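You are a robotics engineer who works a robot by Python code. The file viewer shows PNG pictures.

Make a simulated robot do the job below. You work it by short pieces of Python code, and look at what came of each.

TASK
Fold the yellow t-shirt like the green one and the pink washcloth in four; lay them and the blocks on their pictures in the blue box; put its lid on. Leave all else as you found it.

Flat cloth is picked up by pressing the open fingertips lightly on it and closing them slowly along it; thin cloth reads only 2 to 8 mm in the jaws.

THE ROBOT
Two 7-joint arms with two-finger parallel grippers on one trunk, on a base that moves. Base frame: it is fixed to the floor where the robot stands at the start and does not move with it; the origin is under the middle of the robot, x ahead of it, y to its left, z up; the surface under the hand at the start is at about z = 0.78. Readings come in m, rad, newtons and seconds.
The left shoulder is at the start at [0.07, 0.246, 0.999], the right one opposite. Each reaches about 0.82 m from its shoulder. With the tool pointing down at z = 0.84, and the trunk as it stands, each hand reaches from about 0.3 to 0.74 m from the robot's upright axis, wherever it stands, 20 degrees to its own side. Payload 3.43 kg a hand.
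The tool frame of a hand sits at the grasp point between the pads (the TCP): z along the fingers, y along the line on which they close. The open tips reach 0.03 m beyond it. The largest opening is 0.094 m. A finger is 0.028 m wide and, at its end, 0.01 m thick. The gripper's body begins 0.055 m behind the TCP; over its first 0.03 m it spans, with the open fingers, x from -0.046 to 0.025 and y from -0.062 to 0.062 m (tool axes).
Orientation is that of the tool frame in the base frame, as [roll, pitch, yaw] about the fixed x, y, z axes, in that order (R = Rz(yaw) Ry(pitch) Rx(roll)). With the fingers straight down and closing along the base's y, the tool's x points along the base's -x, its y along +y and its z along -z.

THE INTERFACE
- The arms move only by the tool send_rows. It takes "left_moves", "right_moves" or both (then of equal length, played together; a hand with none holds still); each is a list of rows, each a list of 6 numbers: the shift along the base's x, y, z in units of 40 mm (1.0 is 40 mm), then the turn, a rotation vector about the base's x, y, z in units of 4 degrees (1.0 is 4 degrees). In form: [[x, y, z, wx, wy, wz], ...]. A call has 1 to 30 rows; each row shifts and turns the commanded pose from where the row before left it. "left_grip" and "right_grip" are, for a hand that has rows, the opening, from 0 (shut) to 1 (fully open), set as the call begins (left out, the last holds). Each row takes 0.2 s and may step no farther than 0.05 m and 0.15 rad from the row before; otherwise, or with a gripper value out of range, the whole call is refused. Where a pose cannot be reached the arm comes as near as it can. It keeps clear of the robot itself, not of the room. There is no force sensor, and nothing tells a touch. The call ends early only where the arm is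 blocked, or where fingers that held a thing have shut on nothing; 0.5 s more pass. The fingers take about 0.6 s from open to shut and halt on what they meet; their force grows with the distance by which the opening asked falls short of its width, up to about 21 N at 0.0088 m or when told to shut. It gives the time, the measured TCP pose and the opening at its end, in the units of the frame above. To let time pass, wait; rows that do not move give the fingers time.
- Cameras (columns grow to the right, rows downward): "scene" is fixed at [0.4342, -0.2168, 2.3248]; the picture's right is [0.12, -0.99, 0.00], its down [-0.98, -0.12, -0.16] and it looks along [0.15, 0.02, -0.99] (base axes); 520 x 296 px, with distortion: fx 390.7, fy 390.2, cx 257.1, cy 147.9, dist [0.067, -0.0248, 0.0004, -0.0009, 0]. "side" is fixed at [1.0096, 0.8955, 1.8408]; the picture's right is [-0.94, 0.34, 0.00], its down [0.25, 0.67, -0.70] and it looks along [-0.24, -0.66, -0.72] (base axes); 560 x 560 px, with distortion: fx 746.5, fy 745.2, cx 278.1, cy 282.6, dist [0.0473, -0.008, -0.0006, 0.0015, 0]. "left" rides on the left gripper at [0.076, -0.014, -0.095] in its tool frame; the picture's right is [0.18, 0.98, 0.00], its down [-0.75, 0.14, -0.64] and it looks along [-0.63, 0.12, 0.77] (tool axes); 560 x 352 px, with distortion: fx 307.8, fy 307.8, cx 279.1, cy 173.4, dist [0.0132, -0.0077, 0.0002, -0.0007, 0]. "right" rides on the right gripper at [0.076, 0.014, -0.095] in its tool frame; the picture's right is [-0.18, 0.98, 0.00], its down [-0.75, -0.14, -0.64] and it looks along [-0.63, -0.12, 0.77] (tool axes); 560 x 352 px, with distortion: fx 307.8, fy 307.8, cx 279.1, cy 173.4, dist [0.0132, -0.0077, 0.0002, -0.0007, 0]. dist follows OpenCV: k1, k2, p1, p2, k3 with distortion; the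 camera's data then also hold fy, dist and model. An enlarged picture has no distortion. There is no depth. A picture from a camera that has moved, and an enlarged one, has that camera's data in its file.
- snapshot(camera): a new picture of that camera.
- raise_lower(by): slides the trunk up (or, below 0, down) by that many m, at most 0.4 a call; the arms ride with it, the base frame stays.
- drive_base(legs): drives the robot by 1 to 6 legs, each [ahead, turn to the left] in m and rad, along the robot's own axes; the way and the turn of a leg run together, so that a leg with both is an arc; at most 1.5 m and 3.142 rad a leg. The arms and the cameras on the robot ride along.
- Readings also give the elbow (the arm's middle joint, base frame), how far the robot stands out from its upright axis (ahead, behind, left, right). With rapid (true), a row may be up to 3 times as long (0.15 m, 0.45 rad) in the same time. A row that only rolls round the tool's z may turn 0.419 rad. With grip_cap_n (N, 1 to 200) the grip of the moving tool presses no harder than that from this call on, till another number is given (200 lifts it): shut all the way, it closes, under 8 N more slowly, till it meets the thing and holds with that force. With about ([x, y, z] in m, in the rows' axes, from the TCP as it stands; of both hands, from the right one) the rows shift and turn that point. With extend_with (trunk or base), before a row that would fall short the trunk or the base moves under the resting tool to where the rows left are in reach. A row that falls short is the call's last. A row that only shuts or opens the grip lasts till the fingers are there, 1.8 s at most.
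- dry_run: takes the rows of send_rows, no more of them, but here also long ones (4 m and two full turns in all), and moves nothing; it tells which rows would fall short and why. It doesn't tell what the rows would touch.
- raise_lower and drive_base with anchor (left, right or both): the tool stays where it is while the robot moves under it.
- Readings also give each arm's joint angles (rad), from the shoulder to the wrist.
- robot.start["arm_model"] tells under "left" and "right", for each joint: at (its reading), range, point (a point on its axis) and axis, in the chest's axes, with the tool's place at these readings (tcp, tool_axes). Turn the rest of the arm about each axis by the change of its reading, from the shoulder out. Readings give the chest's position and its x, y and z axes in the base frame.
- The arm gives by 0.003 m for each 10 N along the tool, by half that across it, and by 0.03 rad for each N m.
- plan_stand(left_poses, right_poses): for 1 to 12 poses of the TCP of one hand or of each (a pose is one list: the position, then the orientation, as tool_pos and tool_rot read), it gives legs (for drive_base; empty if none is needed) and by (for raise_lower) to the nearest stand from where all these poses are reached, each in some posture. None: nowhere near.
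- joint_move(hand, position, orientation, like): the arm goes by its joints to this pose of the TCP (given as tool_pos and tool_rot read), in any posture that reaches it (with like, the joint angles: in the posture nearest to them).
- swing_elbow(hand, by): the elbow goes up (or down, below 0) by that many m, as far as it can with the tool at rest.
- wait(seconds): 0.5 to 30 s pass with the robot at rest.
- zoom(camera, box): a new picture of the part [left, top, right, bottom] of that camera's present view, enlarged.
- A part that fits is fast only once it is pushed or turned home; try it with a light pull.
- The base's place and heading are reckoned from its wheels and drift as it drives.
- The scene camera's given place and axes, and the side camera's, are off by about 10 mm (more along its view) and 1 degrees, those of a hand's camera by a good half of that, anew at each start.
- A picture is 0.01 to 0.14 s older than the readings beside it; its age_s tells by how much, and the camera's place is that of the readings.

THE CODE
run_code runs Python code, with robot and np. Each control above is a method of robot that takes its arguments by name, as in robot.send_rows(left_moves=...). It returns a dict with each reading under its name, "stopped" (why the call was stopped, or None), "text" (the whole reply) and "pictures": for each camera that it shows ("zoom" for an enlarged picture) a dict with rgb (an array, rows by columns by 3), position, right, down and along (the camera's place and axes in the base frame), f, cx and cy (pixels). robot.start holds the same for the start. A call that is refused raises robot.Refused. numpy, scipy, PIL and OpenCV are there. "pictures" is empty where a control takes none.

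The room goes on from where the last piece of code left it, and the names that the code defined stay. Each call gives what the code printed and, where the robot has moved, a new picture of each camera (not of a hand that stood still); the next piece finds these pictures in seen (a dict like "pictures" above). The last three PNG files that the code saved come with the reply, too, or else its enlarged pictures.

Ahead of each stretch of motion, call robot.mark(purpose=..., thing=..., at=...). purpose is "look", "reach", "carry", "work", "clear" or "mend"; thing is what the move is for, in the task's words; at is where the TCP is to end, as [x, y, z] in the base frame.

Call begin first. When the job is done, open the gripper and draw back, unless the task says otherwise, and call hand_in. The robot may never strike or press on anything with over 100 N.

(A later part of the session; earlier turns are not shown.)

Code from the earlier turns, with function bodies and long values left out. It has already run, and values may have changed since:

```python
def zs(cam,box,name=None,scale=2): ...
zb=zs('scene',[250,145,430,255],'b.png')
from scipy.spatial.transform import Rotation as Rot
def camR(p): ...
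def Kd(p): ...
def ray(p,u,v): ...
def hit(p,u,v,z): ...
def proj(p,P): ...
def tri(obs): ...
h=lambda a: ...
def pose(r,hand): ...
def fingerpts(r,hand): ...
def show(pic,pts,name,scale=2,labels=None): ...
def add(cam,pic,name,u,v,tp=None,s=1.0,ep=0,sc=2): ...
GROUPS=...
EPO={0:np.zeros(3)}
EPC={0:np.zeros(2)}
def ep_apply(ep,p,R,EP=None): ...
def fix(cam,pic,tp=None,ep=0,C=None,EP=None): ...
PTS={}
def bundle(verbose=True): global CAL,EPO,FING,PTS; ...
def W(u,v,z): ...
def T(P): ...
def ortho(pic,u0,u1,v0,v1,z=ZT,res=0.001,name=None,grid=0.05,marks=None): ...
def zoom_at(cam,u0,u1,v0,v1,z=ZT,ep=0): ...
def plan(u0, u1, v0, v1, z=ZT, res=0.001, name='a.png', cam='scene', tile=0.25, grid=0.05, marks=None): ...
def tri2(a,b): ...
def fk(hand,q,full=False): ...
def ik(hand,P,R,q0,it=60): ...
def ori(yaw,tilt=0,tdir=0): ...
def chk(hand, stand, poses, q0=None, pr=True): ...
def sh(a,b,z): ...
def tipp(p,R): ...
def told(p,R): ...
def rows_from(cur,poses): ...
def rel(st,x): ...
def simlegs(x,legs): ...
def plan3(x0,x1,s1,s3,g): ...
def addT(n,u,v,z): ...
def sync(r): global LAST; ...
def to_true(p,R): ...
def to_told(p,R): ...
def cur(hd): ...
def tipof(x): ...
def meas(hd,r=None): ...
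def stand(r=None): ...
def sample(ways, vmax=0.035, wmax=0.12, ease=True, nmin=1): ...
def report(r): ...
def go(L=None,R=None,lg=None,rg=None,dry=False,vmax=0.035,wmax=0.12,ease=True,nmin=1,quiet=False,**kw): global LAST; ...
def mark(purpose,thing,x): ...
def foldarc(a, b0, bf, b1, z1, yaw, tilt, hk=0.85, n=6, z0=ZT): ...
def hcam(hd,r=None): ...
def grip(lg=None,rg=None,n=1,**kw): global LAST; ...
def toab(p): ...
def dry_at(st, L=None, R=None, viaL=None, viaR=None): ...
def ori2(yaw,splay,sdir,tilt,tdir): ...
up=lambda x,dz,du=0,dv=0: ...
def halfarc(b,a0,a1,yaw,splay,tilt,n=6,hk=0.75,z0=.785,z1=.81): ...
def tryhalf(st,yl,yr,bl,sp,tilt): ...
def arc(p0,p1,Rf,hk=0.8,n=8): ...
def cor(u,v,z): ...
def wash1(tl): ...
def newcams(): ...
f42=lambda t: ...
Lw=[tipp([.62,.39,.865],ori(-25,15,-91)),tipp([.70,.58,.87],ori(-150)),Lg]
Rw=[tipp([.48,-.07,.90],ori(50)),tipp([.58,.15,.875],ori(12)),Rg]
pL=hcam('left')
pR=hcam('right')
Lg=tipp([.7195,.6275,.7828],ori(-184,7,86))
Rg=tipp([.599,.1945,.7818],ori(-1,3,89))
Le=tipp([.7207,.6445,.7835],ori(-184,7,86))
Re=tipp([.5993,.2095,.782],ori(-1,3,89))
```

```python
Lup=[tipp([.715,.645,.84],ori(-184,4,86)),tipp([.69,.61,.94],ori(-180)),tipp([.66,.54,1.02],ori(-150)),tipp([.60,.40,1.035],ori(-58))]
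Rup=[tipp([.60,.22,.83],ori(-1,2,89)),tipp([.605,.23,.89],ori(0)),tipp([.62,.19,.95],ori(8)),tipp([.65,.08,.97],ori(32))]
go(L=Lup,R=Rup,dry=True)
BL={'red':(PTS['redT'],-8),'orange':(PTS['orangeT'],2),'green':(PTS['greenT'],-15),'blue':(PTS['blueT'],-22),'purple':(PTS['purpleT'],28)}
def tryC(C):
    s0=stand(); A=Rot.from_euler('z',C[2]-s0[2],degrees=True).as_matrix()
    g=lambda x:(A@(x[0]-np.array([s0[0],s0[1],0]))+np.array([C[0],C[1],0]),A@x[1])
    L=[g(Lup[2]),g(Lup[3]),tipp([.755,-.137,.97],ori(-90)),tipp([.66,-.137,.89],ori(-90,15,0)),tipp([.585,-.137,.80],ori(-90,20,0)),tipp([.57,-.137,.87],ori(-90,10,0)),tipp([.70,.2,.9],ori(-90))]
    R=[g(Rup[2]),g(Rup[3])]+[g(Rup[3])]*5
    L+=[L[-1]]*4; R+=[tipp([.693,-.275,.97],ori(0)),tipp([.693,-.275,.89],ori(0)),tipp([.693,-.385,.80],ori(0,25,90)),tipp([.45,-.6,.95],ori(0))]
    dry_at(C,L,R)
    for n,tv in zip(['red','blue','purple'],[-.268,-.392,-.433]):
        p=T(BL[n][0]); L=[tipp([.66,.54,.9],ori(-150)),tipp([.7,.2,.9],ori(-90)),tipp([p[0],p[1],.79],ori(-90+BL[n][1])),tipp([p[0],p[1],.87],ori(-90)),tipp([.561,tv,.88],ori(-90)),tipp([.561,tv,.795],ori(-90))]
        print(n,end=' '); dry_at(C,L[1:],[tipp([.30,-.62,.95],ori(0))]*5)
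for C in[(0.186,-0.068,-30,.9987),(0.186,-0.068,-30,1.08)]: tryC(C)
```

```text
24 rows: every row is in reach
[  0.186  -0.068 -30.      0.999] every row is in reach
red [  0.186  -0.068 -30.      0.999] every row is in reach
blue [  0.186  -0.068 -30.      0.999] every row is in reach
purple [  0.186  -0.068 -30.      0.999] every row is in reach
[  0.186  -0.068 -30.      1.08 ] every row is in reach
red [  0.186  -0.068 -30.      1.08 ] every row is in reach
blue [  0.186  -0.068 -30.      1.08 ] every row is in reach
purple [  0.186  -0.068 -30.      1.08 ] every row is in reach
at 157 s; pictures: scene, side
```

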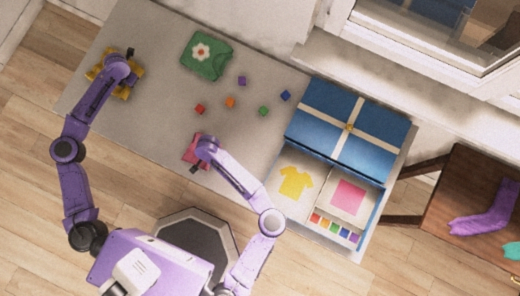

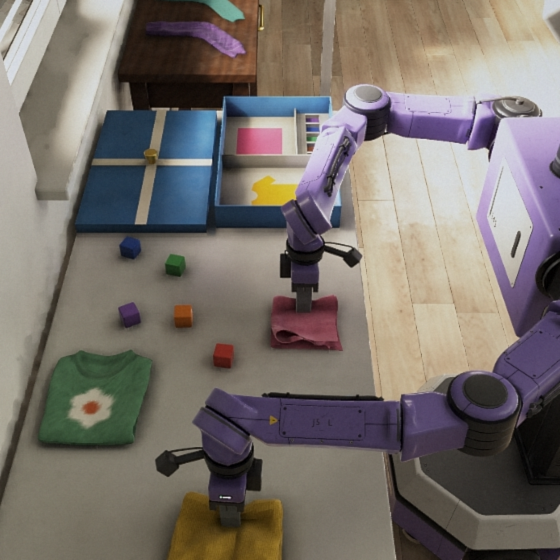

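```python
mark('carry','yellow t-shirt',Lup[-1])
r=go(L=[up(cur('left'),.004)]+Lup[:2],R=[up(cur('right'),.003)]+Rup[:2],lg=0,rg=0,vmax=0.018,grip_cap_n=18)
zs('side',[130,380,330,560],'a.png'); zs('side',[240,210,390,360],'b.png');
```

```text
left tip [0.6899 0.6094 0.9392] err mm [-0.  -0.6 -0.8] rot err 0.2 w 0.0062 q [ 1.94  0.85  1.44  0.98 -0.6  -2.31 -2.19]
right tip [0.6056 0.23   0.89  ] err mm [ 0.6 -0.1 -0. ] rot err 0.2 w 0.0049 q [ 1.84  0.1   1.56  1.29 -0.64 -2.03  1.9 ]
t 159.9 chest z 0.9987 stopped: None
at 161 s; pictures: scene, right, left, side, a.png, b.png
```

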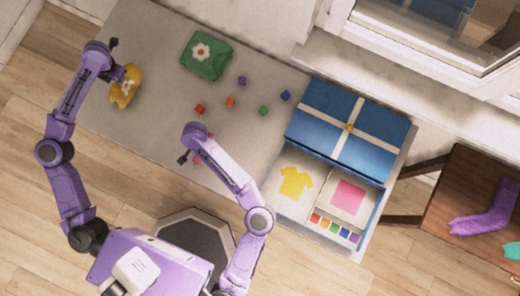

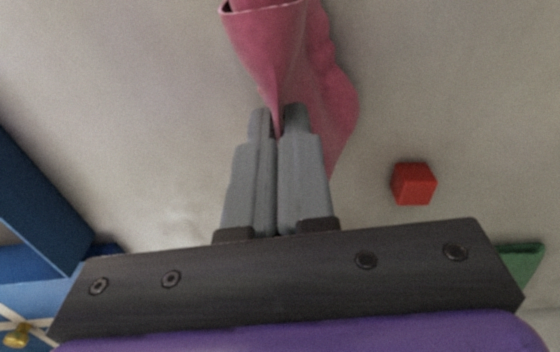

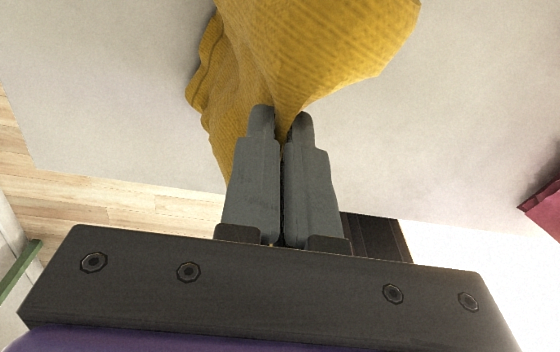

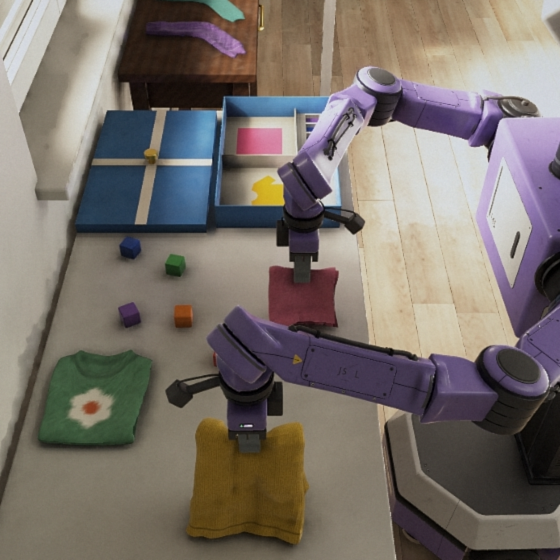

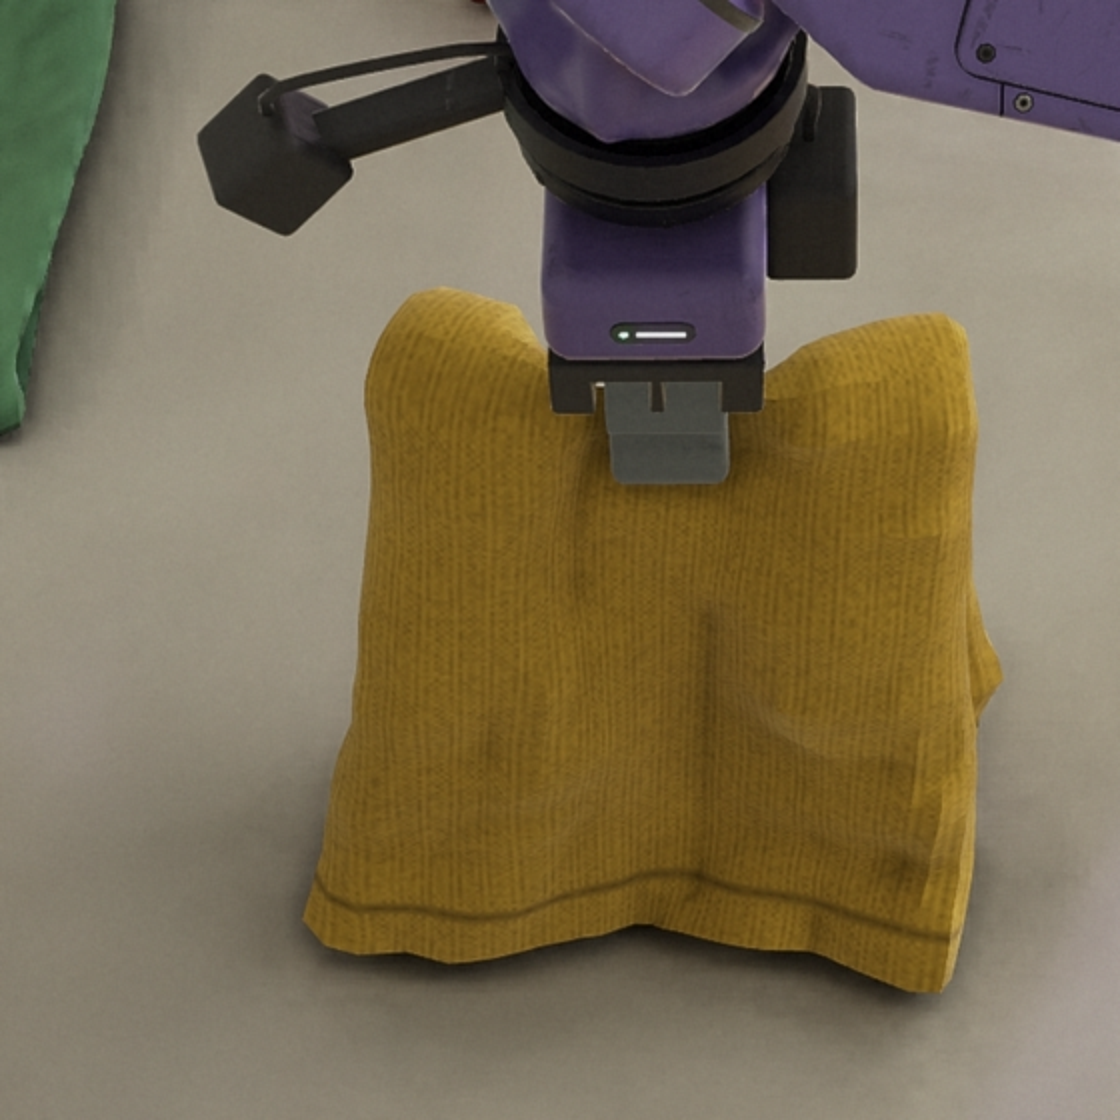

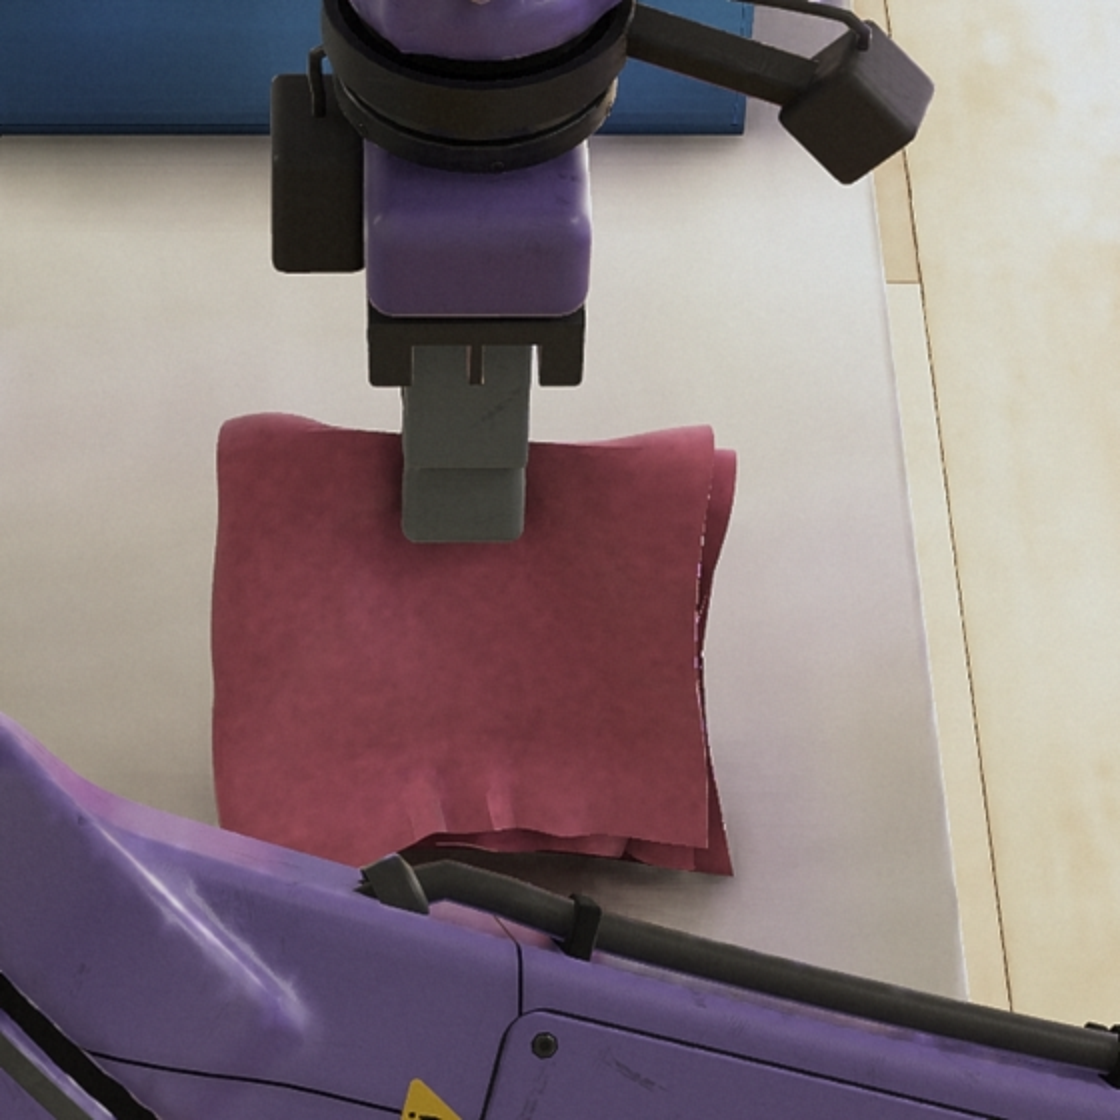

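```python
r=go(L=Lup[2:],R=Rup[2:],vmax=0.025,wmax=0.11)
zs('side',[170,230,390,450],'a.png'); zs('scene',[120,90,260,190],'b.png');
```

```text
left tip [0.6001 0.3991 1.0342] err mm [ 0.  -1.  -0.8] rot err 0.2 w 0.0057 q [ 2.65  0.58  0.78  1.49 -0.09 -2.    0.2 ]
right tip [0.6513 0.0795 0.9705] err mm [ 1.3 -0.6  0.5] rot err 0.3 w 0.0049 q [ 1.86  0.42  1.71  1.32 -0.45 -2.4   1.33]
t 165.3 chest z 0.9989 stopped: None
at 166 s; pictures: scene, right, left, side, a.png, b.png
```

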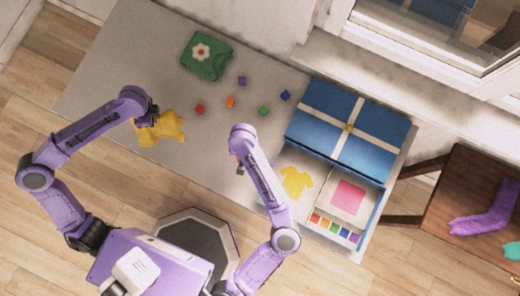

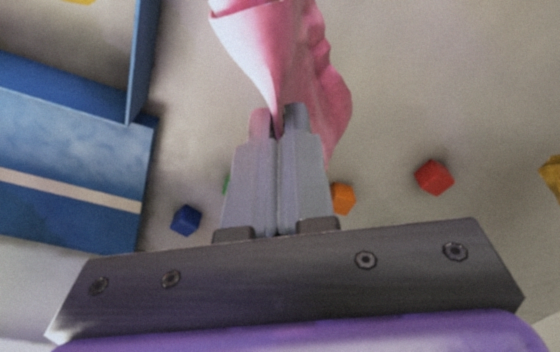

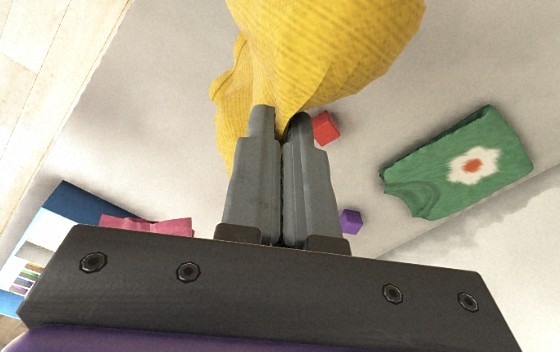

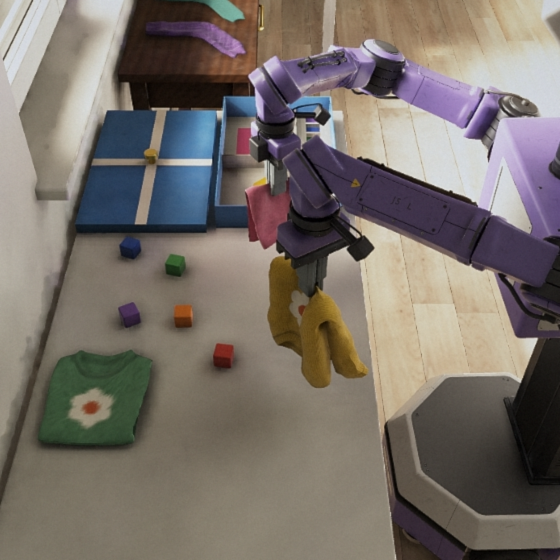

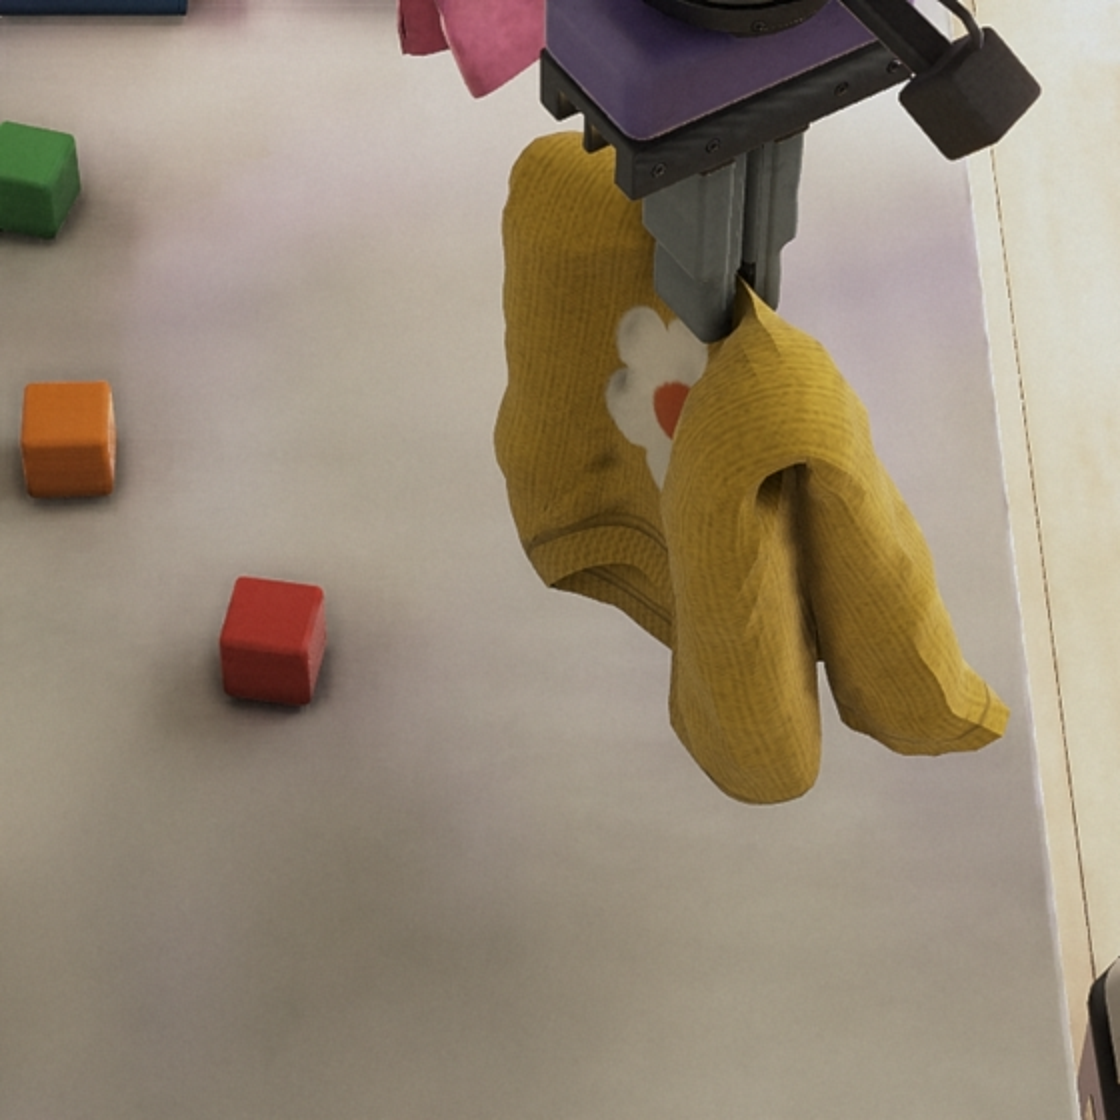

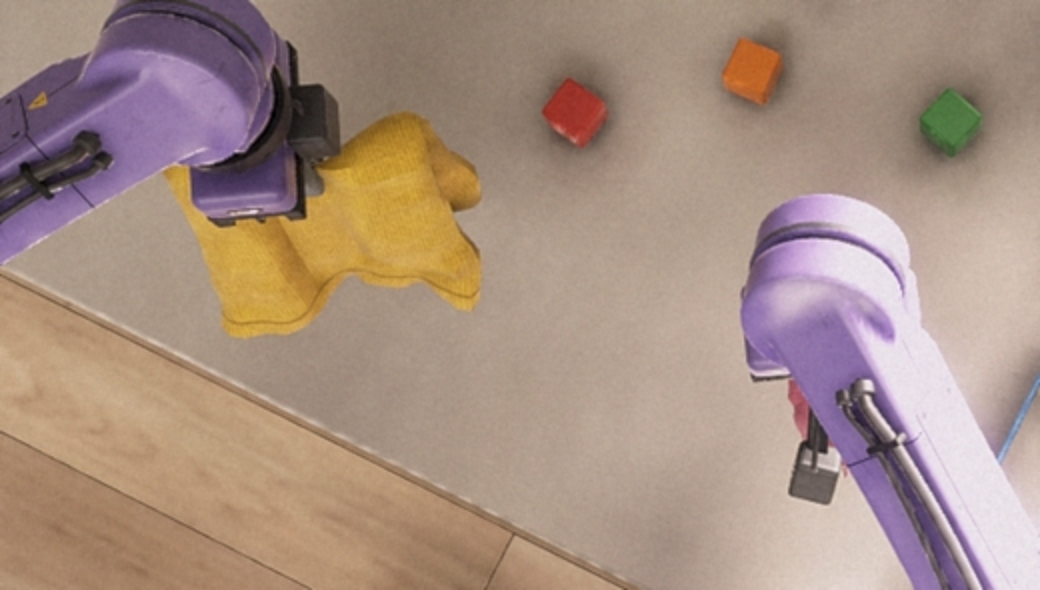

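```python
st=stand(); legs=plan3((st[0],st[1],np.radians(st[2])),(0.186,-0.068,np.radians(-30)),0.09,0.07,[-1.5,0.1,1.0]); print(legs)
mark('carry','yellow t-shirt',tipp([.72,-.137,1.035],ori(-90)))
r=robot.drive_base(legs=legs)
EPO[3]=EPO[2].copy(); EPC[3]=EPC[2].copy(); EP=3; sync(r); report(r); print(stand())
c3=newcams(); TL3=pose(r,'left'); TR3=pose(r,'right')
names=['redT','greenT','blueT','boxFL','boxNL','boxFR','lidNL','lidNR','lidFR','sp_hemL','sp_hemR','sp_slRo','sp_slLo','ppFR','ppNR','knob','rb3','rb4']
for hd,f in(('left','a.png'),('right','b.png')): show(fix(hd,c3[hd],ep=3),[PTS[n] for n in names],f,labels=names)
```

```text
[[0.09, -1.6749518069670248], [0.11477425786755721, 0.0], [0.07, 1.1221234914225662]]
left tip [ 0.7299 -0.1196  1.0347] err mm [0. 0. 0.] rot err 0.0 w 0.0054 q [ 2.65  0.58  0.78  1.49 -0.08 -2.    0.2 ]
right tip [ 0.6104 -0.4202  0.9704] err mm [0. 0. 0.] rot err 0.0 w 0.0046 q [ 1.86  0.42  1.71  1.32 -0.45 -2.4   1.32]
t 174.3 chest z 0.9989 stopped: None
(np.float64(0.18765772367346792), np.float64(-0.06912363656955296), np.float64(-29.37958321822798), 0.9989)
at 175 s; pictures: scene, right, left, side, a.png, b.png
```

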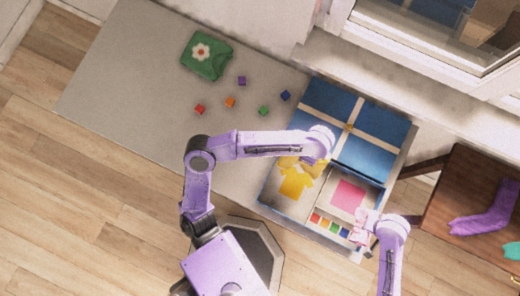

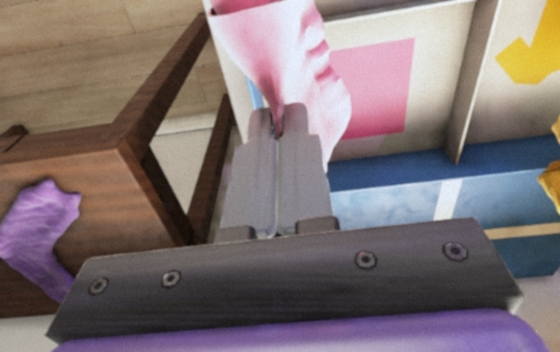

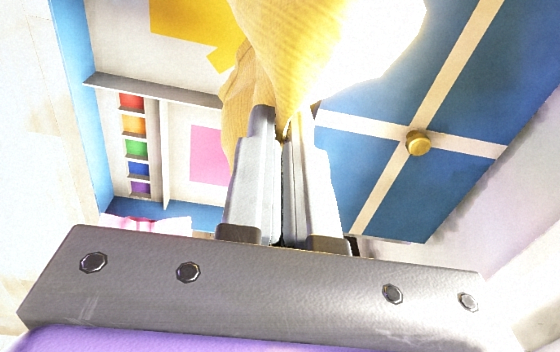

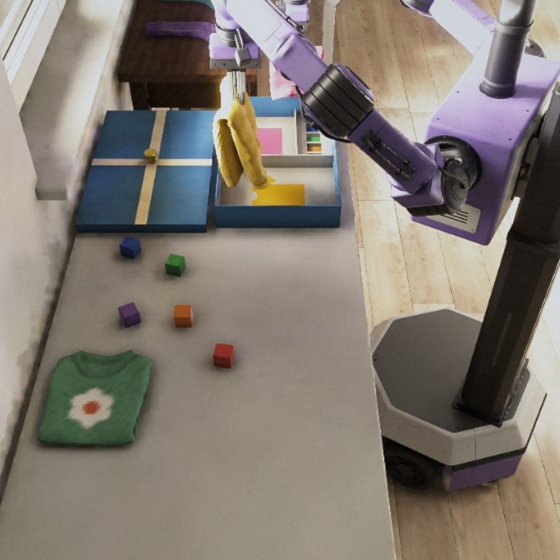

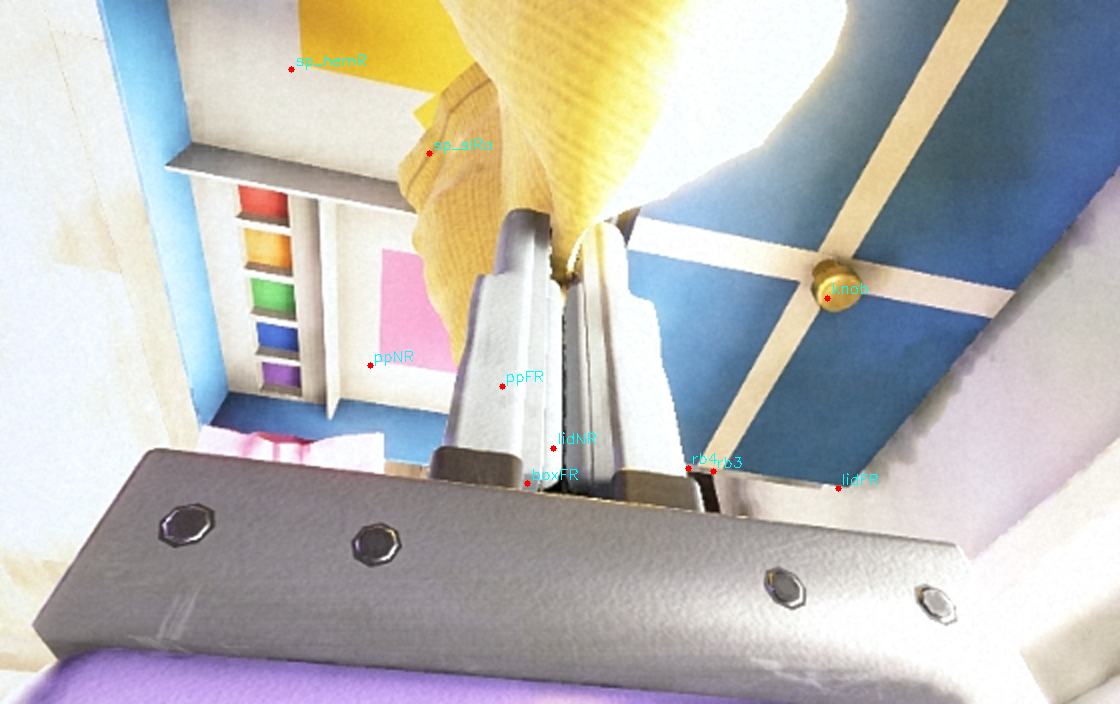

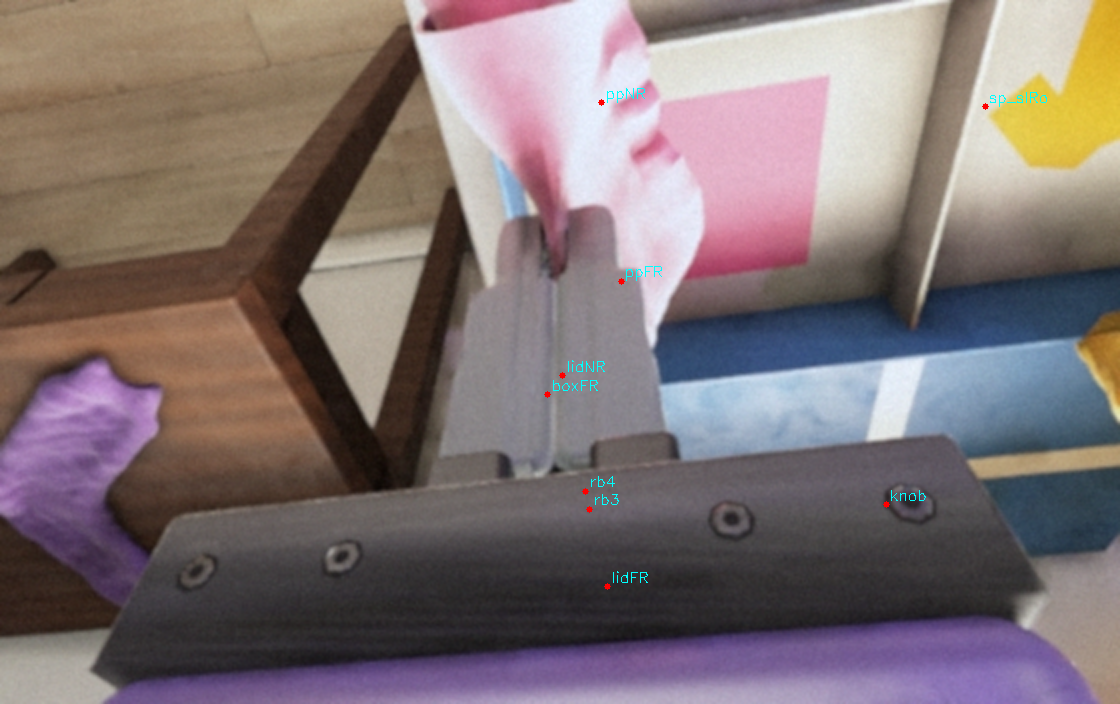

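```python
add('scene',zb,'ppFL',528,180,None,0.8); add('scene',zb,'ppNL',468,313,None,0.8); GROUPS[0][0].extend(['ppFL','ppNL'])
for n,(u,v) in {'sp_hemR':(300,68),'ppNR':(378,363),'ppNL':(383,250),'lidFR':(848,488),'rb5':(1015,291),'rb6':(995,318),'rb4':(698,467),'rb3':(723,470)}.items(): add('left',c3['left'],n,u,v,None,0.8,3)
for n,(u,v) in {'sp_slRo':(991,117),'sp_slRl':(1041,72),'sp_apR':(1059,97),'ppNL':(830,76),'ppFL':(808,262)}.items(): add('right',c3['right'],n,u,v,None,0.8,3)
bundle()
for n in ['boxFL','boxFR','boxNL','ppFL','ppNR','sp_hemL','sp_hemR','knob','lidNL','lidFR']: print(n,T(PTS[n]).round(4))
print(stand(),tipof(cur('left')),tipof(cur('right')))
zk=zs('left',[60,60,220,220],'a.png'); zk2=zs('side',[190,60,350,230],'b.png'); zk3=zs('scene',[255,125,405,260],'c.png')
```

```text
rms 0.452535908768575
scene [-4.6 -5.6 -8.6] [ 0.33 -0.15 -0.57]
side [ 5.   3.1 -6.1] [ 0.32 -0.4  -0.69]
left [ 1.7 -2.5 -5.2] [-0.44  0.05 -0.2 ]
right [-1.9 -0.1 -9.1] [-0.38 -0.19 -0.27]
[0.0133 0.0301 0.0009 0.0094] {0: array([0., 0., 0.]), 1: array([-0.0082, -0.004 , -0.0124]), 2: array([ 0.0075, -0.0032, -0.0313]), 3: array([ 0.0062, -0.004 , -0.0361])}
boxFL [ 0.7813 -0.0293  0.8422]
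boxFR [ 0.7818 -0.4544  0.8423]
boxNL [ 0.5165 -0.0292  0.8423]
ppFL [ 0.7472 -0.2936  0.7839]
ppNR [ 0.6383 -0.403   0.7839]
sp_hemL [ 0.589  -0.0946  0.7839]
sp_hemR [ 0.5891 -0.1781  0.7839]
knob [ 0.9396 -0.2311  0.8334]
lidNL [ 0.8016 -0.0133  0.8051]
lidFR [ 1.0775 -0.448   0.8051]
(np.float64(0.18356143233060926), np.float64(-0.07004118316700769), np.float64(-29.665138548244613), 0.9989) [ 0.72549648 -0.12318447  1.03470006] [ 0.60455732 -0.42323787  0.97040025]
at 177 s; pictures: a.png, b.png, c.png
```

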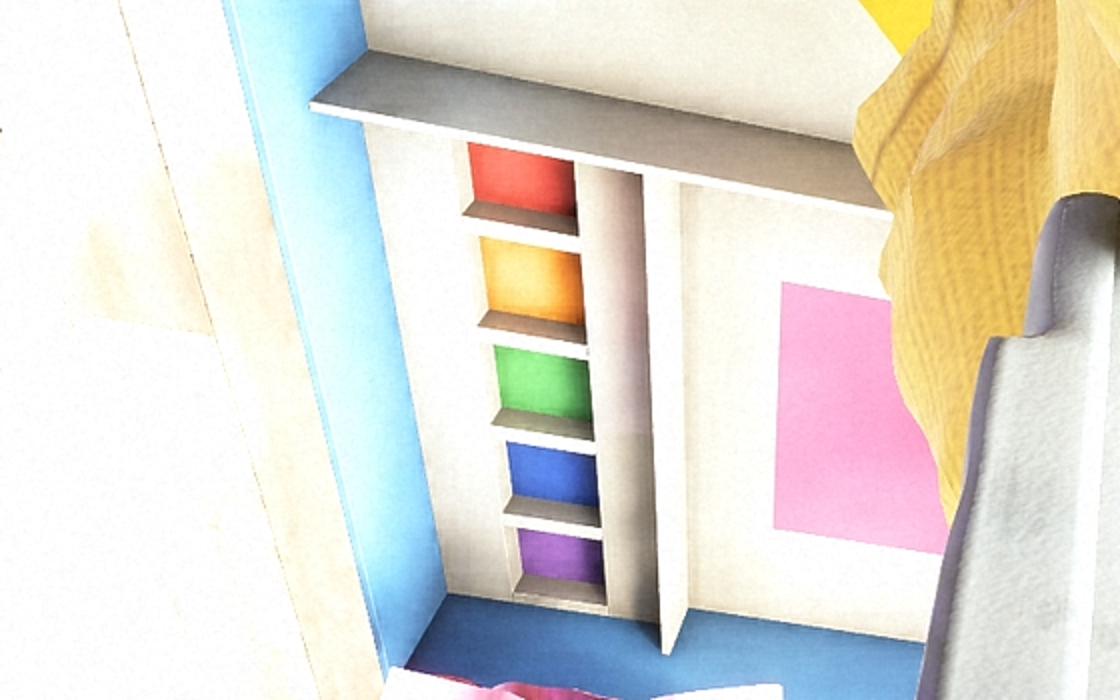

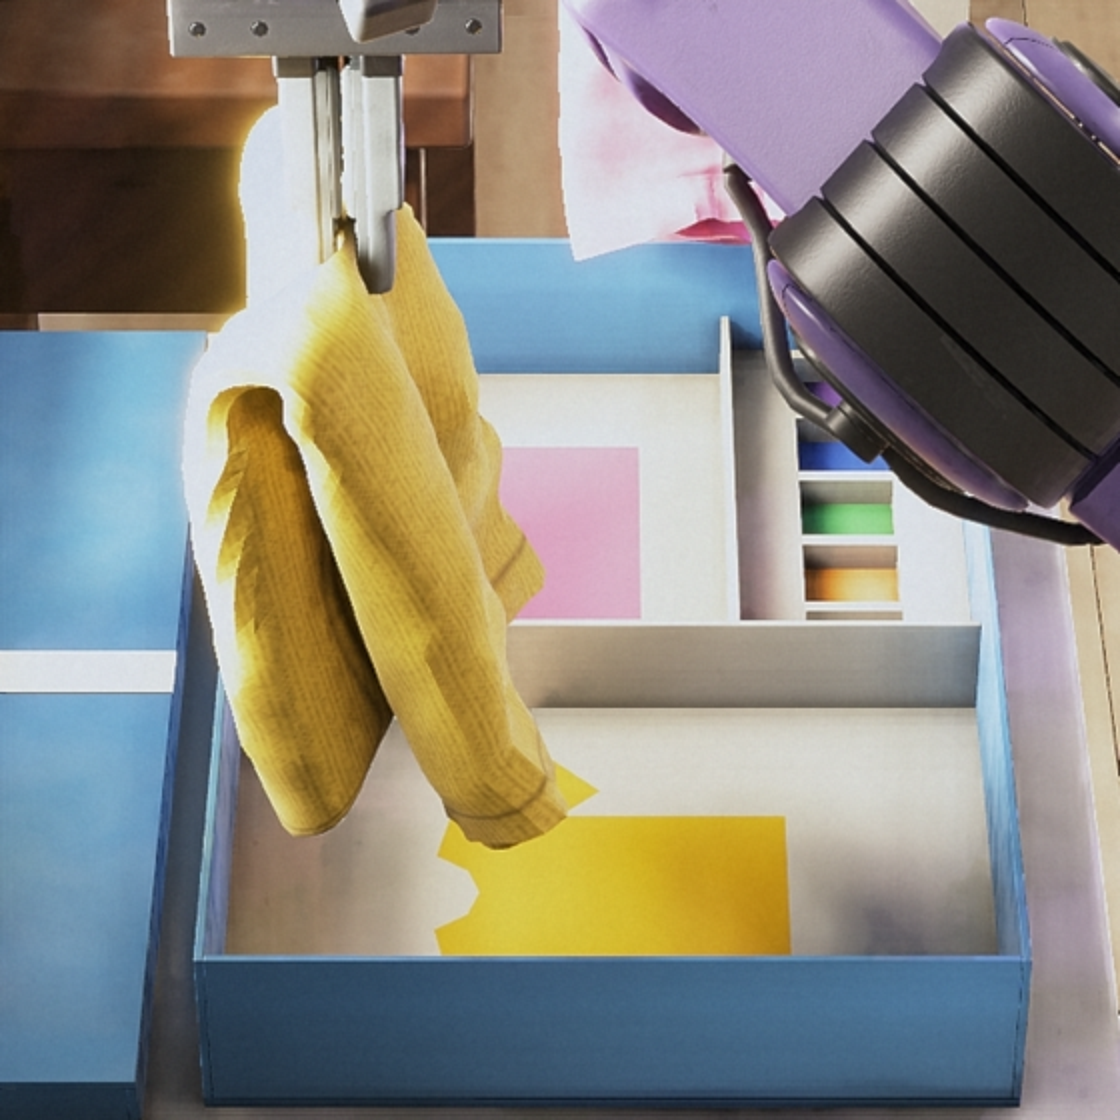

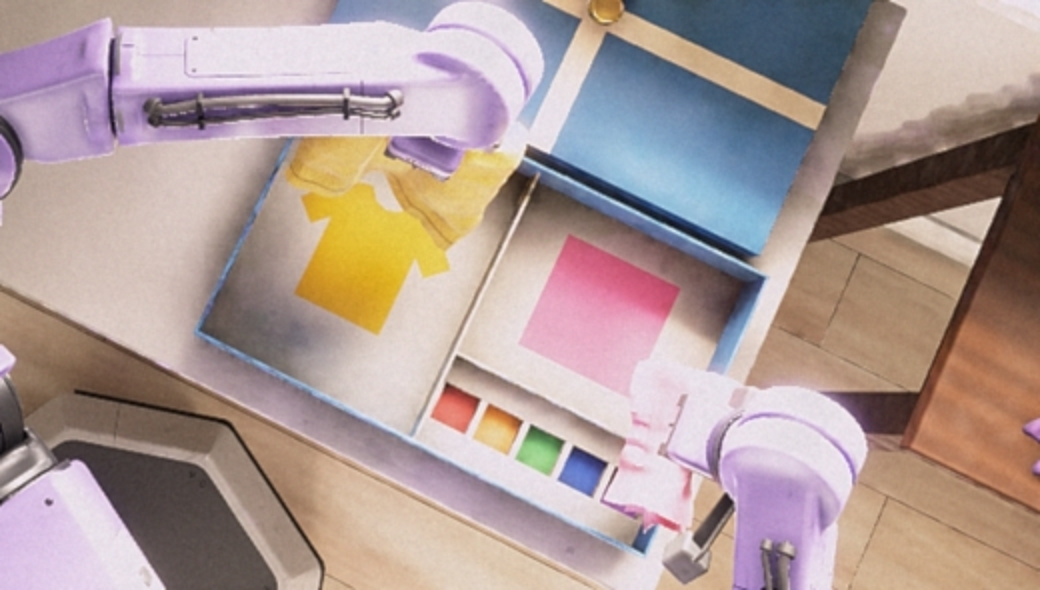

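```python
print(tri2(('side',zk2,567,812),('scene',zk3,293,183)),tri2(('side',zk2,546,578),('scene',zk3,446,248)))
q=fix('scene',zk3)
for z in(.86,.88,1.0): print(z,[T(hit(q,h(u),h(v),z)).round(3) for u,v in[(287,175),(446,248),(500,188),(527,135)]])
sl=fix('left',zk,ep=3); ss=fix('side',zk2)
print('divider',T(tri([(sl,h(312),h(105)),(ss,h(979),h(624))])[0]).round(4),'div2',T(tri([(sl,h(667),h(655)),(ss,h(725),h(317))])[0]).round(4))
VS=-0.137
def sp(u,z,t,v=None): return tipp([u,VS if v is None else v,z],ori(-90,t,0))
Lw=[sp(.80,1.04,20),sp(.84,1.02,28),sp(.81,.99,30),sp(.765,.972,30),sp(.712,.95,30),sp(.667,.91,28),sp(.635,.862,25),sp(.607,.825,22),sp(.588,.812,20)]
go(L=Lw,dry=True,vmax=0.02)
```

```text
(array([ 0.6645, -0.0496,  0.8856]), array([0.001, 0.001])) (array([ 0.673 , -0.1903,  0.8749]), array([0.0019, 0.0019]))
0.86 [array([ 0.673, -0.042,  0.86 ]), array([ 0.677, -0.192,  0.86 ]), array([ 0.745, -0.212,  0.86 ]), array([ 0.797, -0.213,  0.86 ])]
0.88 [array([ 0.67 , -0.042,  0.88 ]), array([ 0.674, -0.19 ,  0.88 ]), array([ 0.741, -0.209,  0.88 ]), array([ 0.793, -0.211,  0.88 ])]
1.0 [array([ 0.655, -0.043,  1.   ]), array([ 0.658, -0.179,  1.   ]), array([ 0.72 , -0.197,  1.   ]), array([ 0.767, -0.198,  1.   ])]
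divider [ 0.5208 -0.2396  0.8198] div2 [ 0.6055 -0.4499  0.8105]
24 rows: every row is in reach
at 177 s; pictures: scene, side
```

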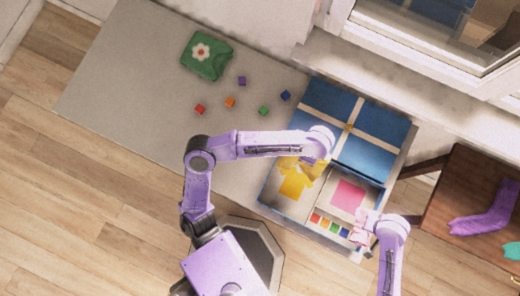

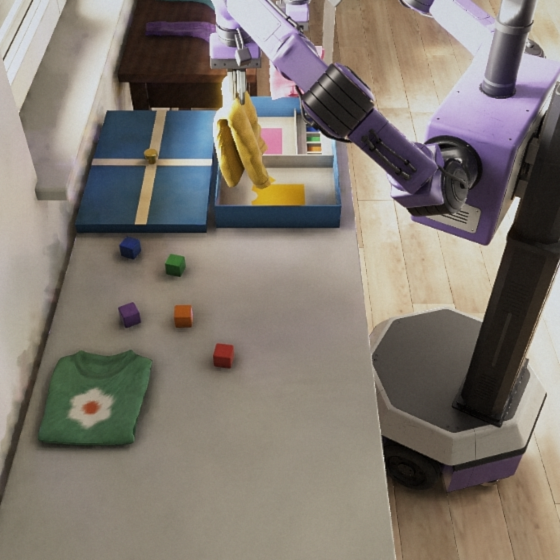

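```python
VS=-0.136
Lw=[sp(.80,1.04,20),sp(.835,1.018,28),sp(.81,.988,30),sp(.765,.968,30),sp(.712,.945,30),sp(.667,.905,28),sp(.635,.86,25),sp(.607,.825,22),sp(.588,.812,20)]
mark('carry','yellow t-shirt',Lw[-1])
r=go(L=Lw[:5],vmax=0.018)
zs('side',[160,70,350,240],'b.png'); zs('scene',[255,115,405,240],'c.png');
```

```text
left tip [ 0.7123 -0.1354  0.9442] err mm [ 0.3  0.7 -0.8] rot err 0.2 w 0.0054 q [ 2.75  0.62  0.72  2.09 -0.89 -1.45  0.47]
right tip [ 0.6051 -0.4231  0.9702] err mm [ 0.6  0.2 -0.2] rot err 0.1 w 0.0046 q [ 1.86  0.42  1.71  1.32 -0.45 -2.4   1.32]
t 180.8 chest z 0.9997 stopped: None
at 181 s; pictures: scene, left, side, b.png, c.png
```

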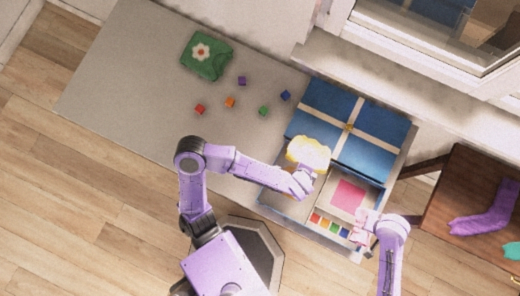

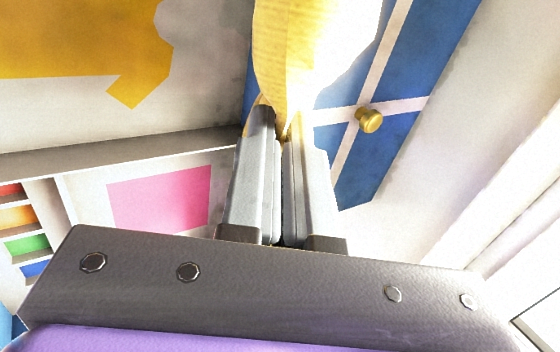

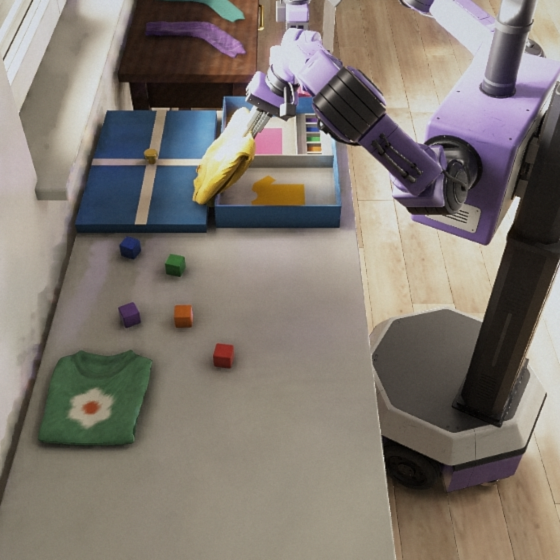

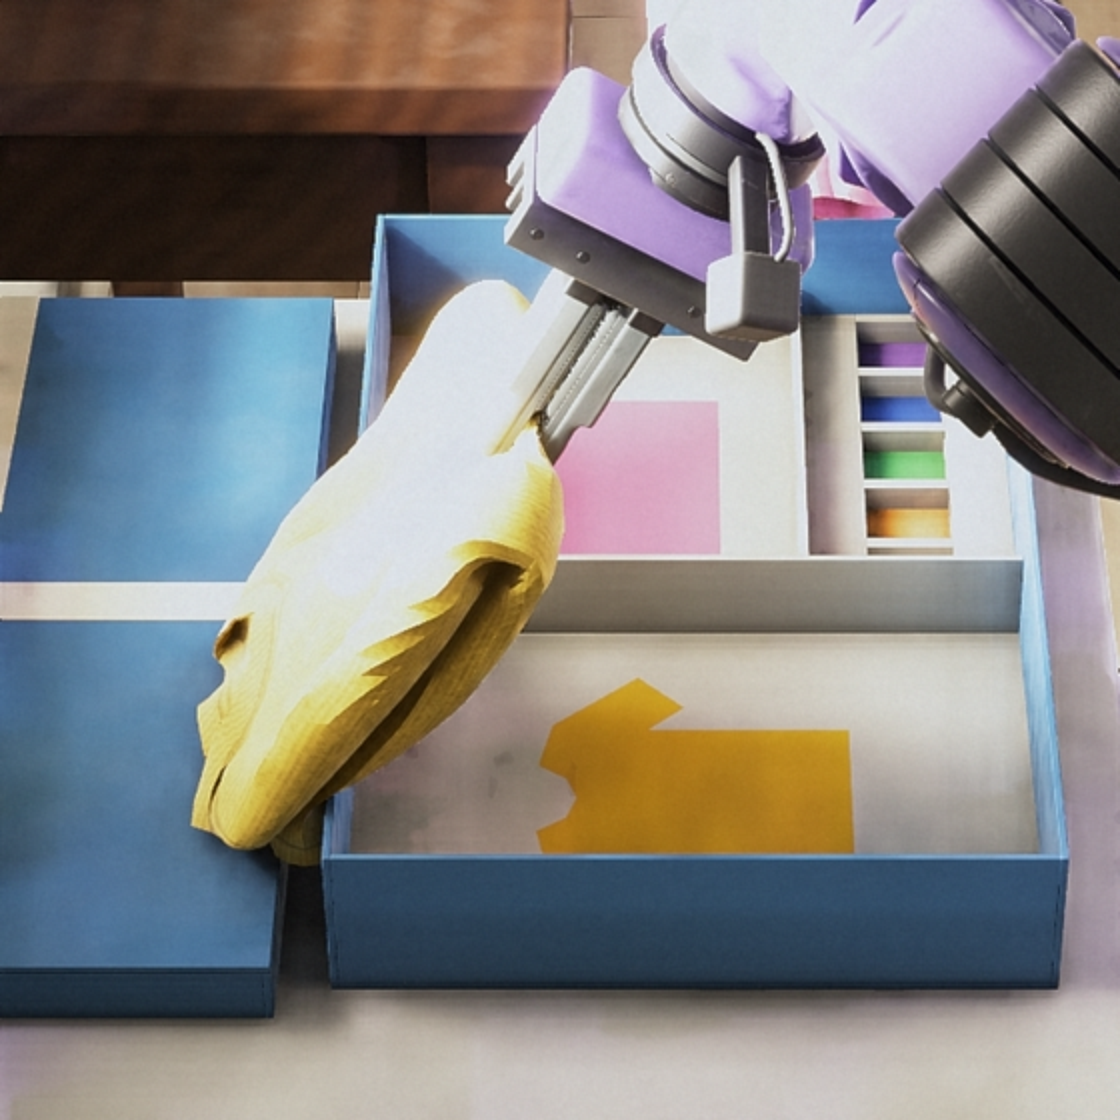

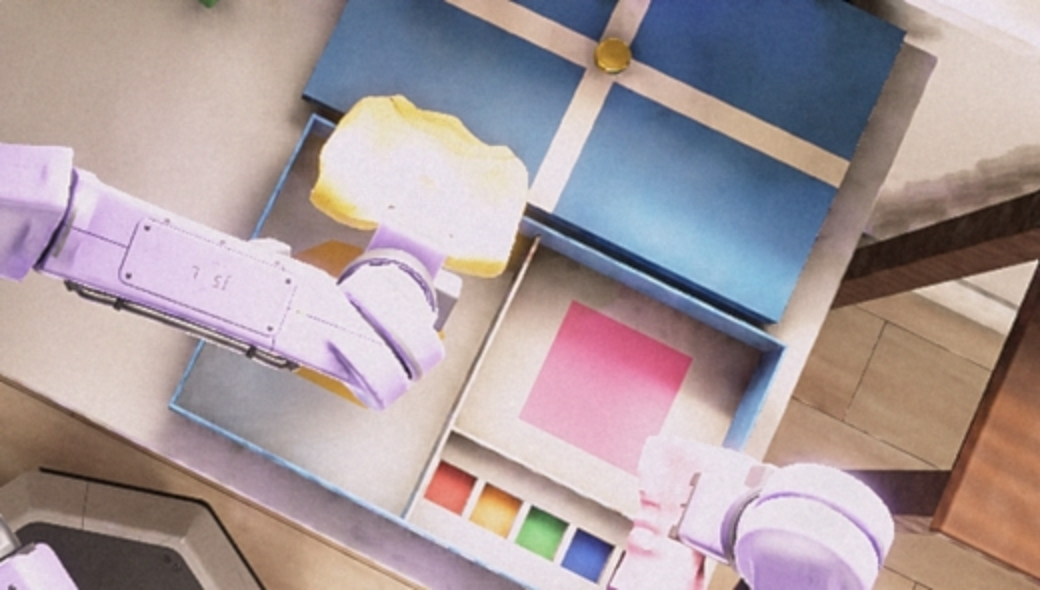

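```python
Lw=[sp(.667,.905,28),sp(.635,.86,26),sp(.605,.825,24),sp(.578,.808,22)]
mark('carry','yellow t-shirt',Lw[-1])
r=go(L=Lw,vmax=0.016)
zs('side',[190,100,350,240],'b.png'); o=plan(0.48,0.84,-0.28,0.02,z=0.795,res=0.00035,name='a.png',tile=0.2)
```

```text
left tip [ 0.5783 -0.1358  0.8077] err mm [ 0.2  0.3 -0.3] rot err 0.3 w 0.0054 q [ 2.61  0.44  0.77  2.43 -1.09 -1.18  0.91]
right tip [ 0.6049 -0.4232  0.9701] err mm [ 0.4  0.  -0.3] rot err 0.1 w 0.0046 q [ 1.86  0.42  1.71  1.32 -0.45 -2.4   1.32]
t 184.1 chest z 0.9991 stopped: None
at 184 s; pictures: scene, left, side, b.png, a.png
```

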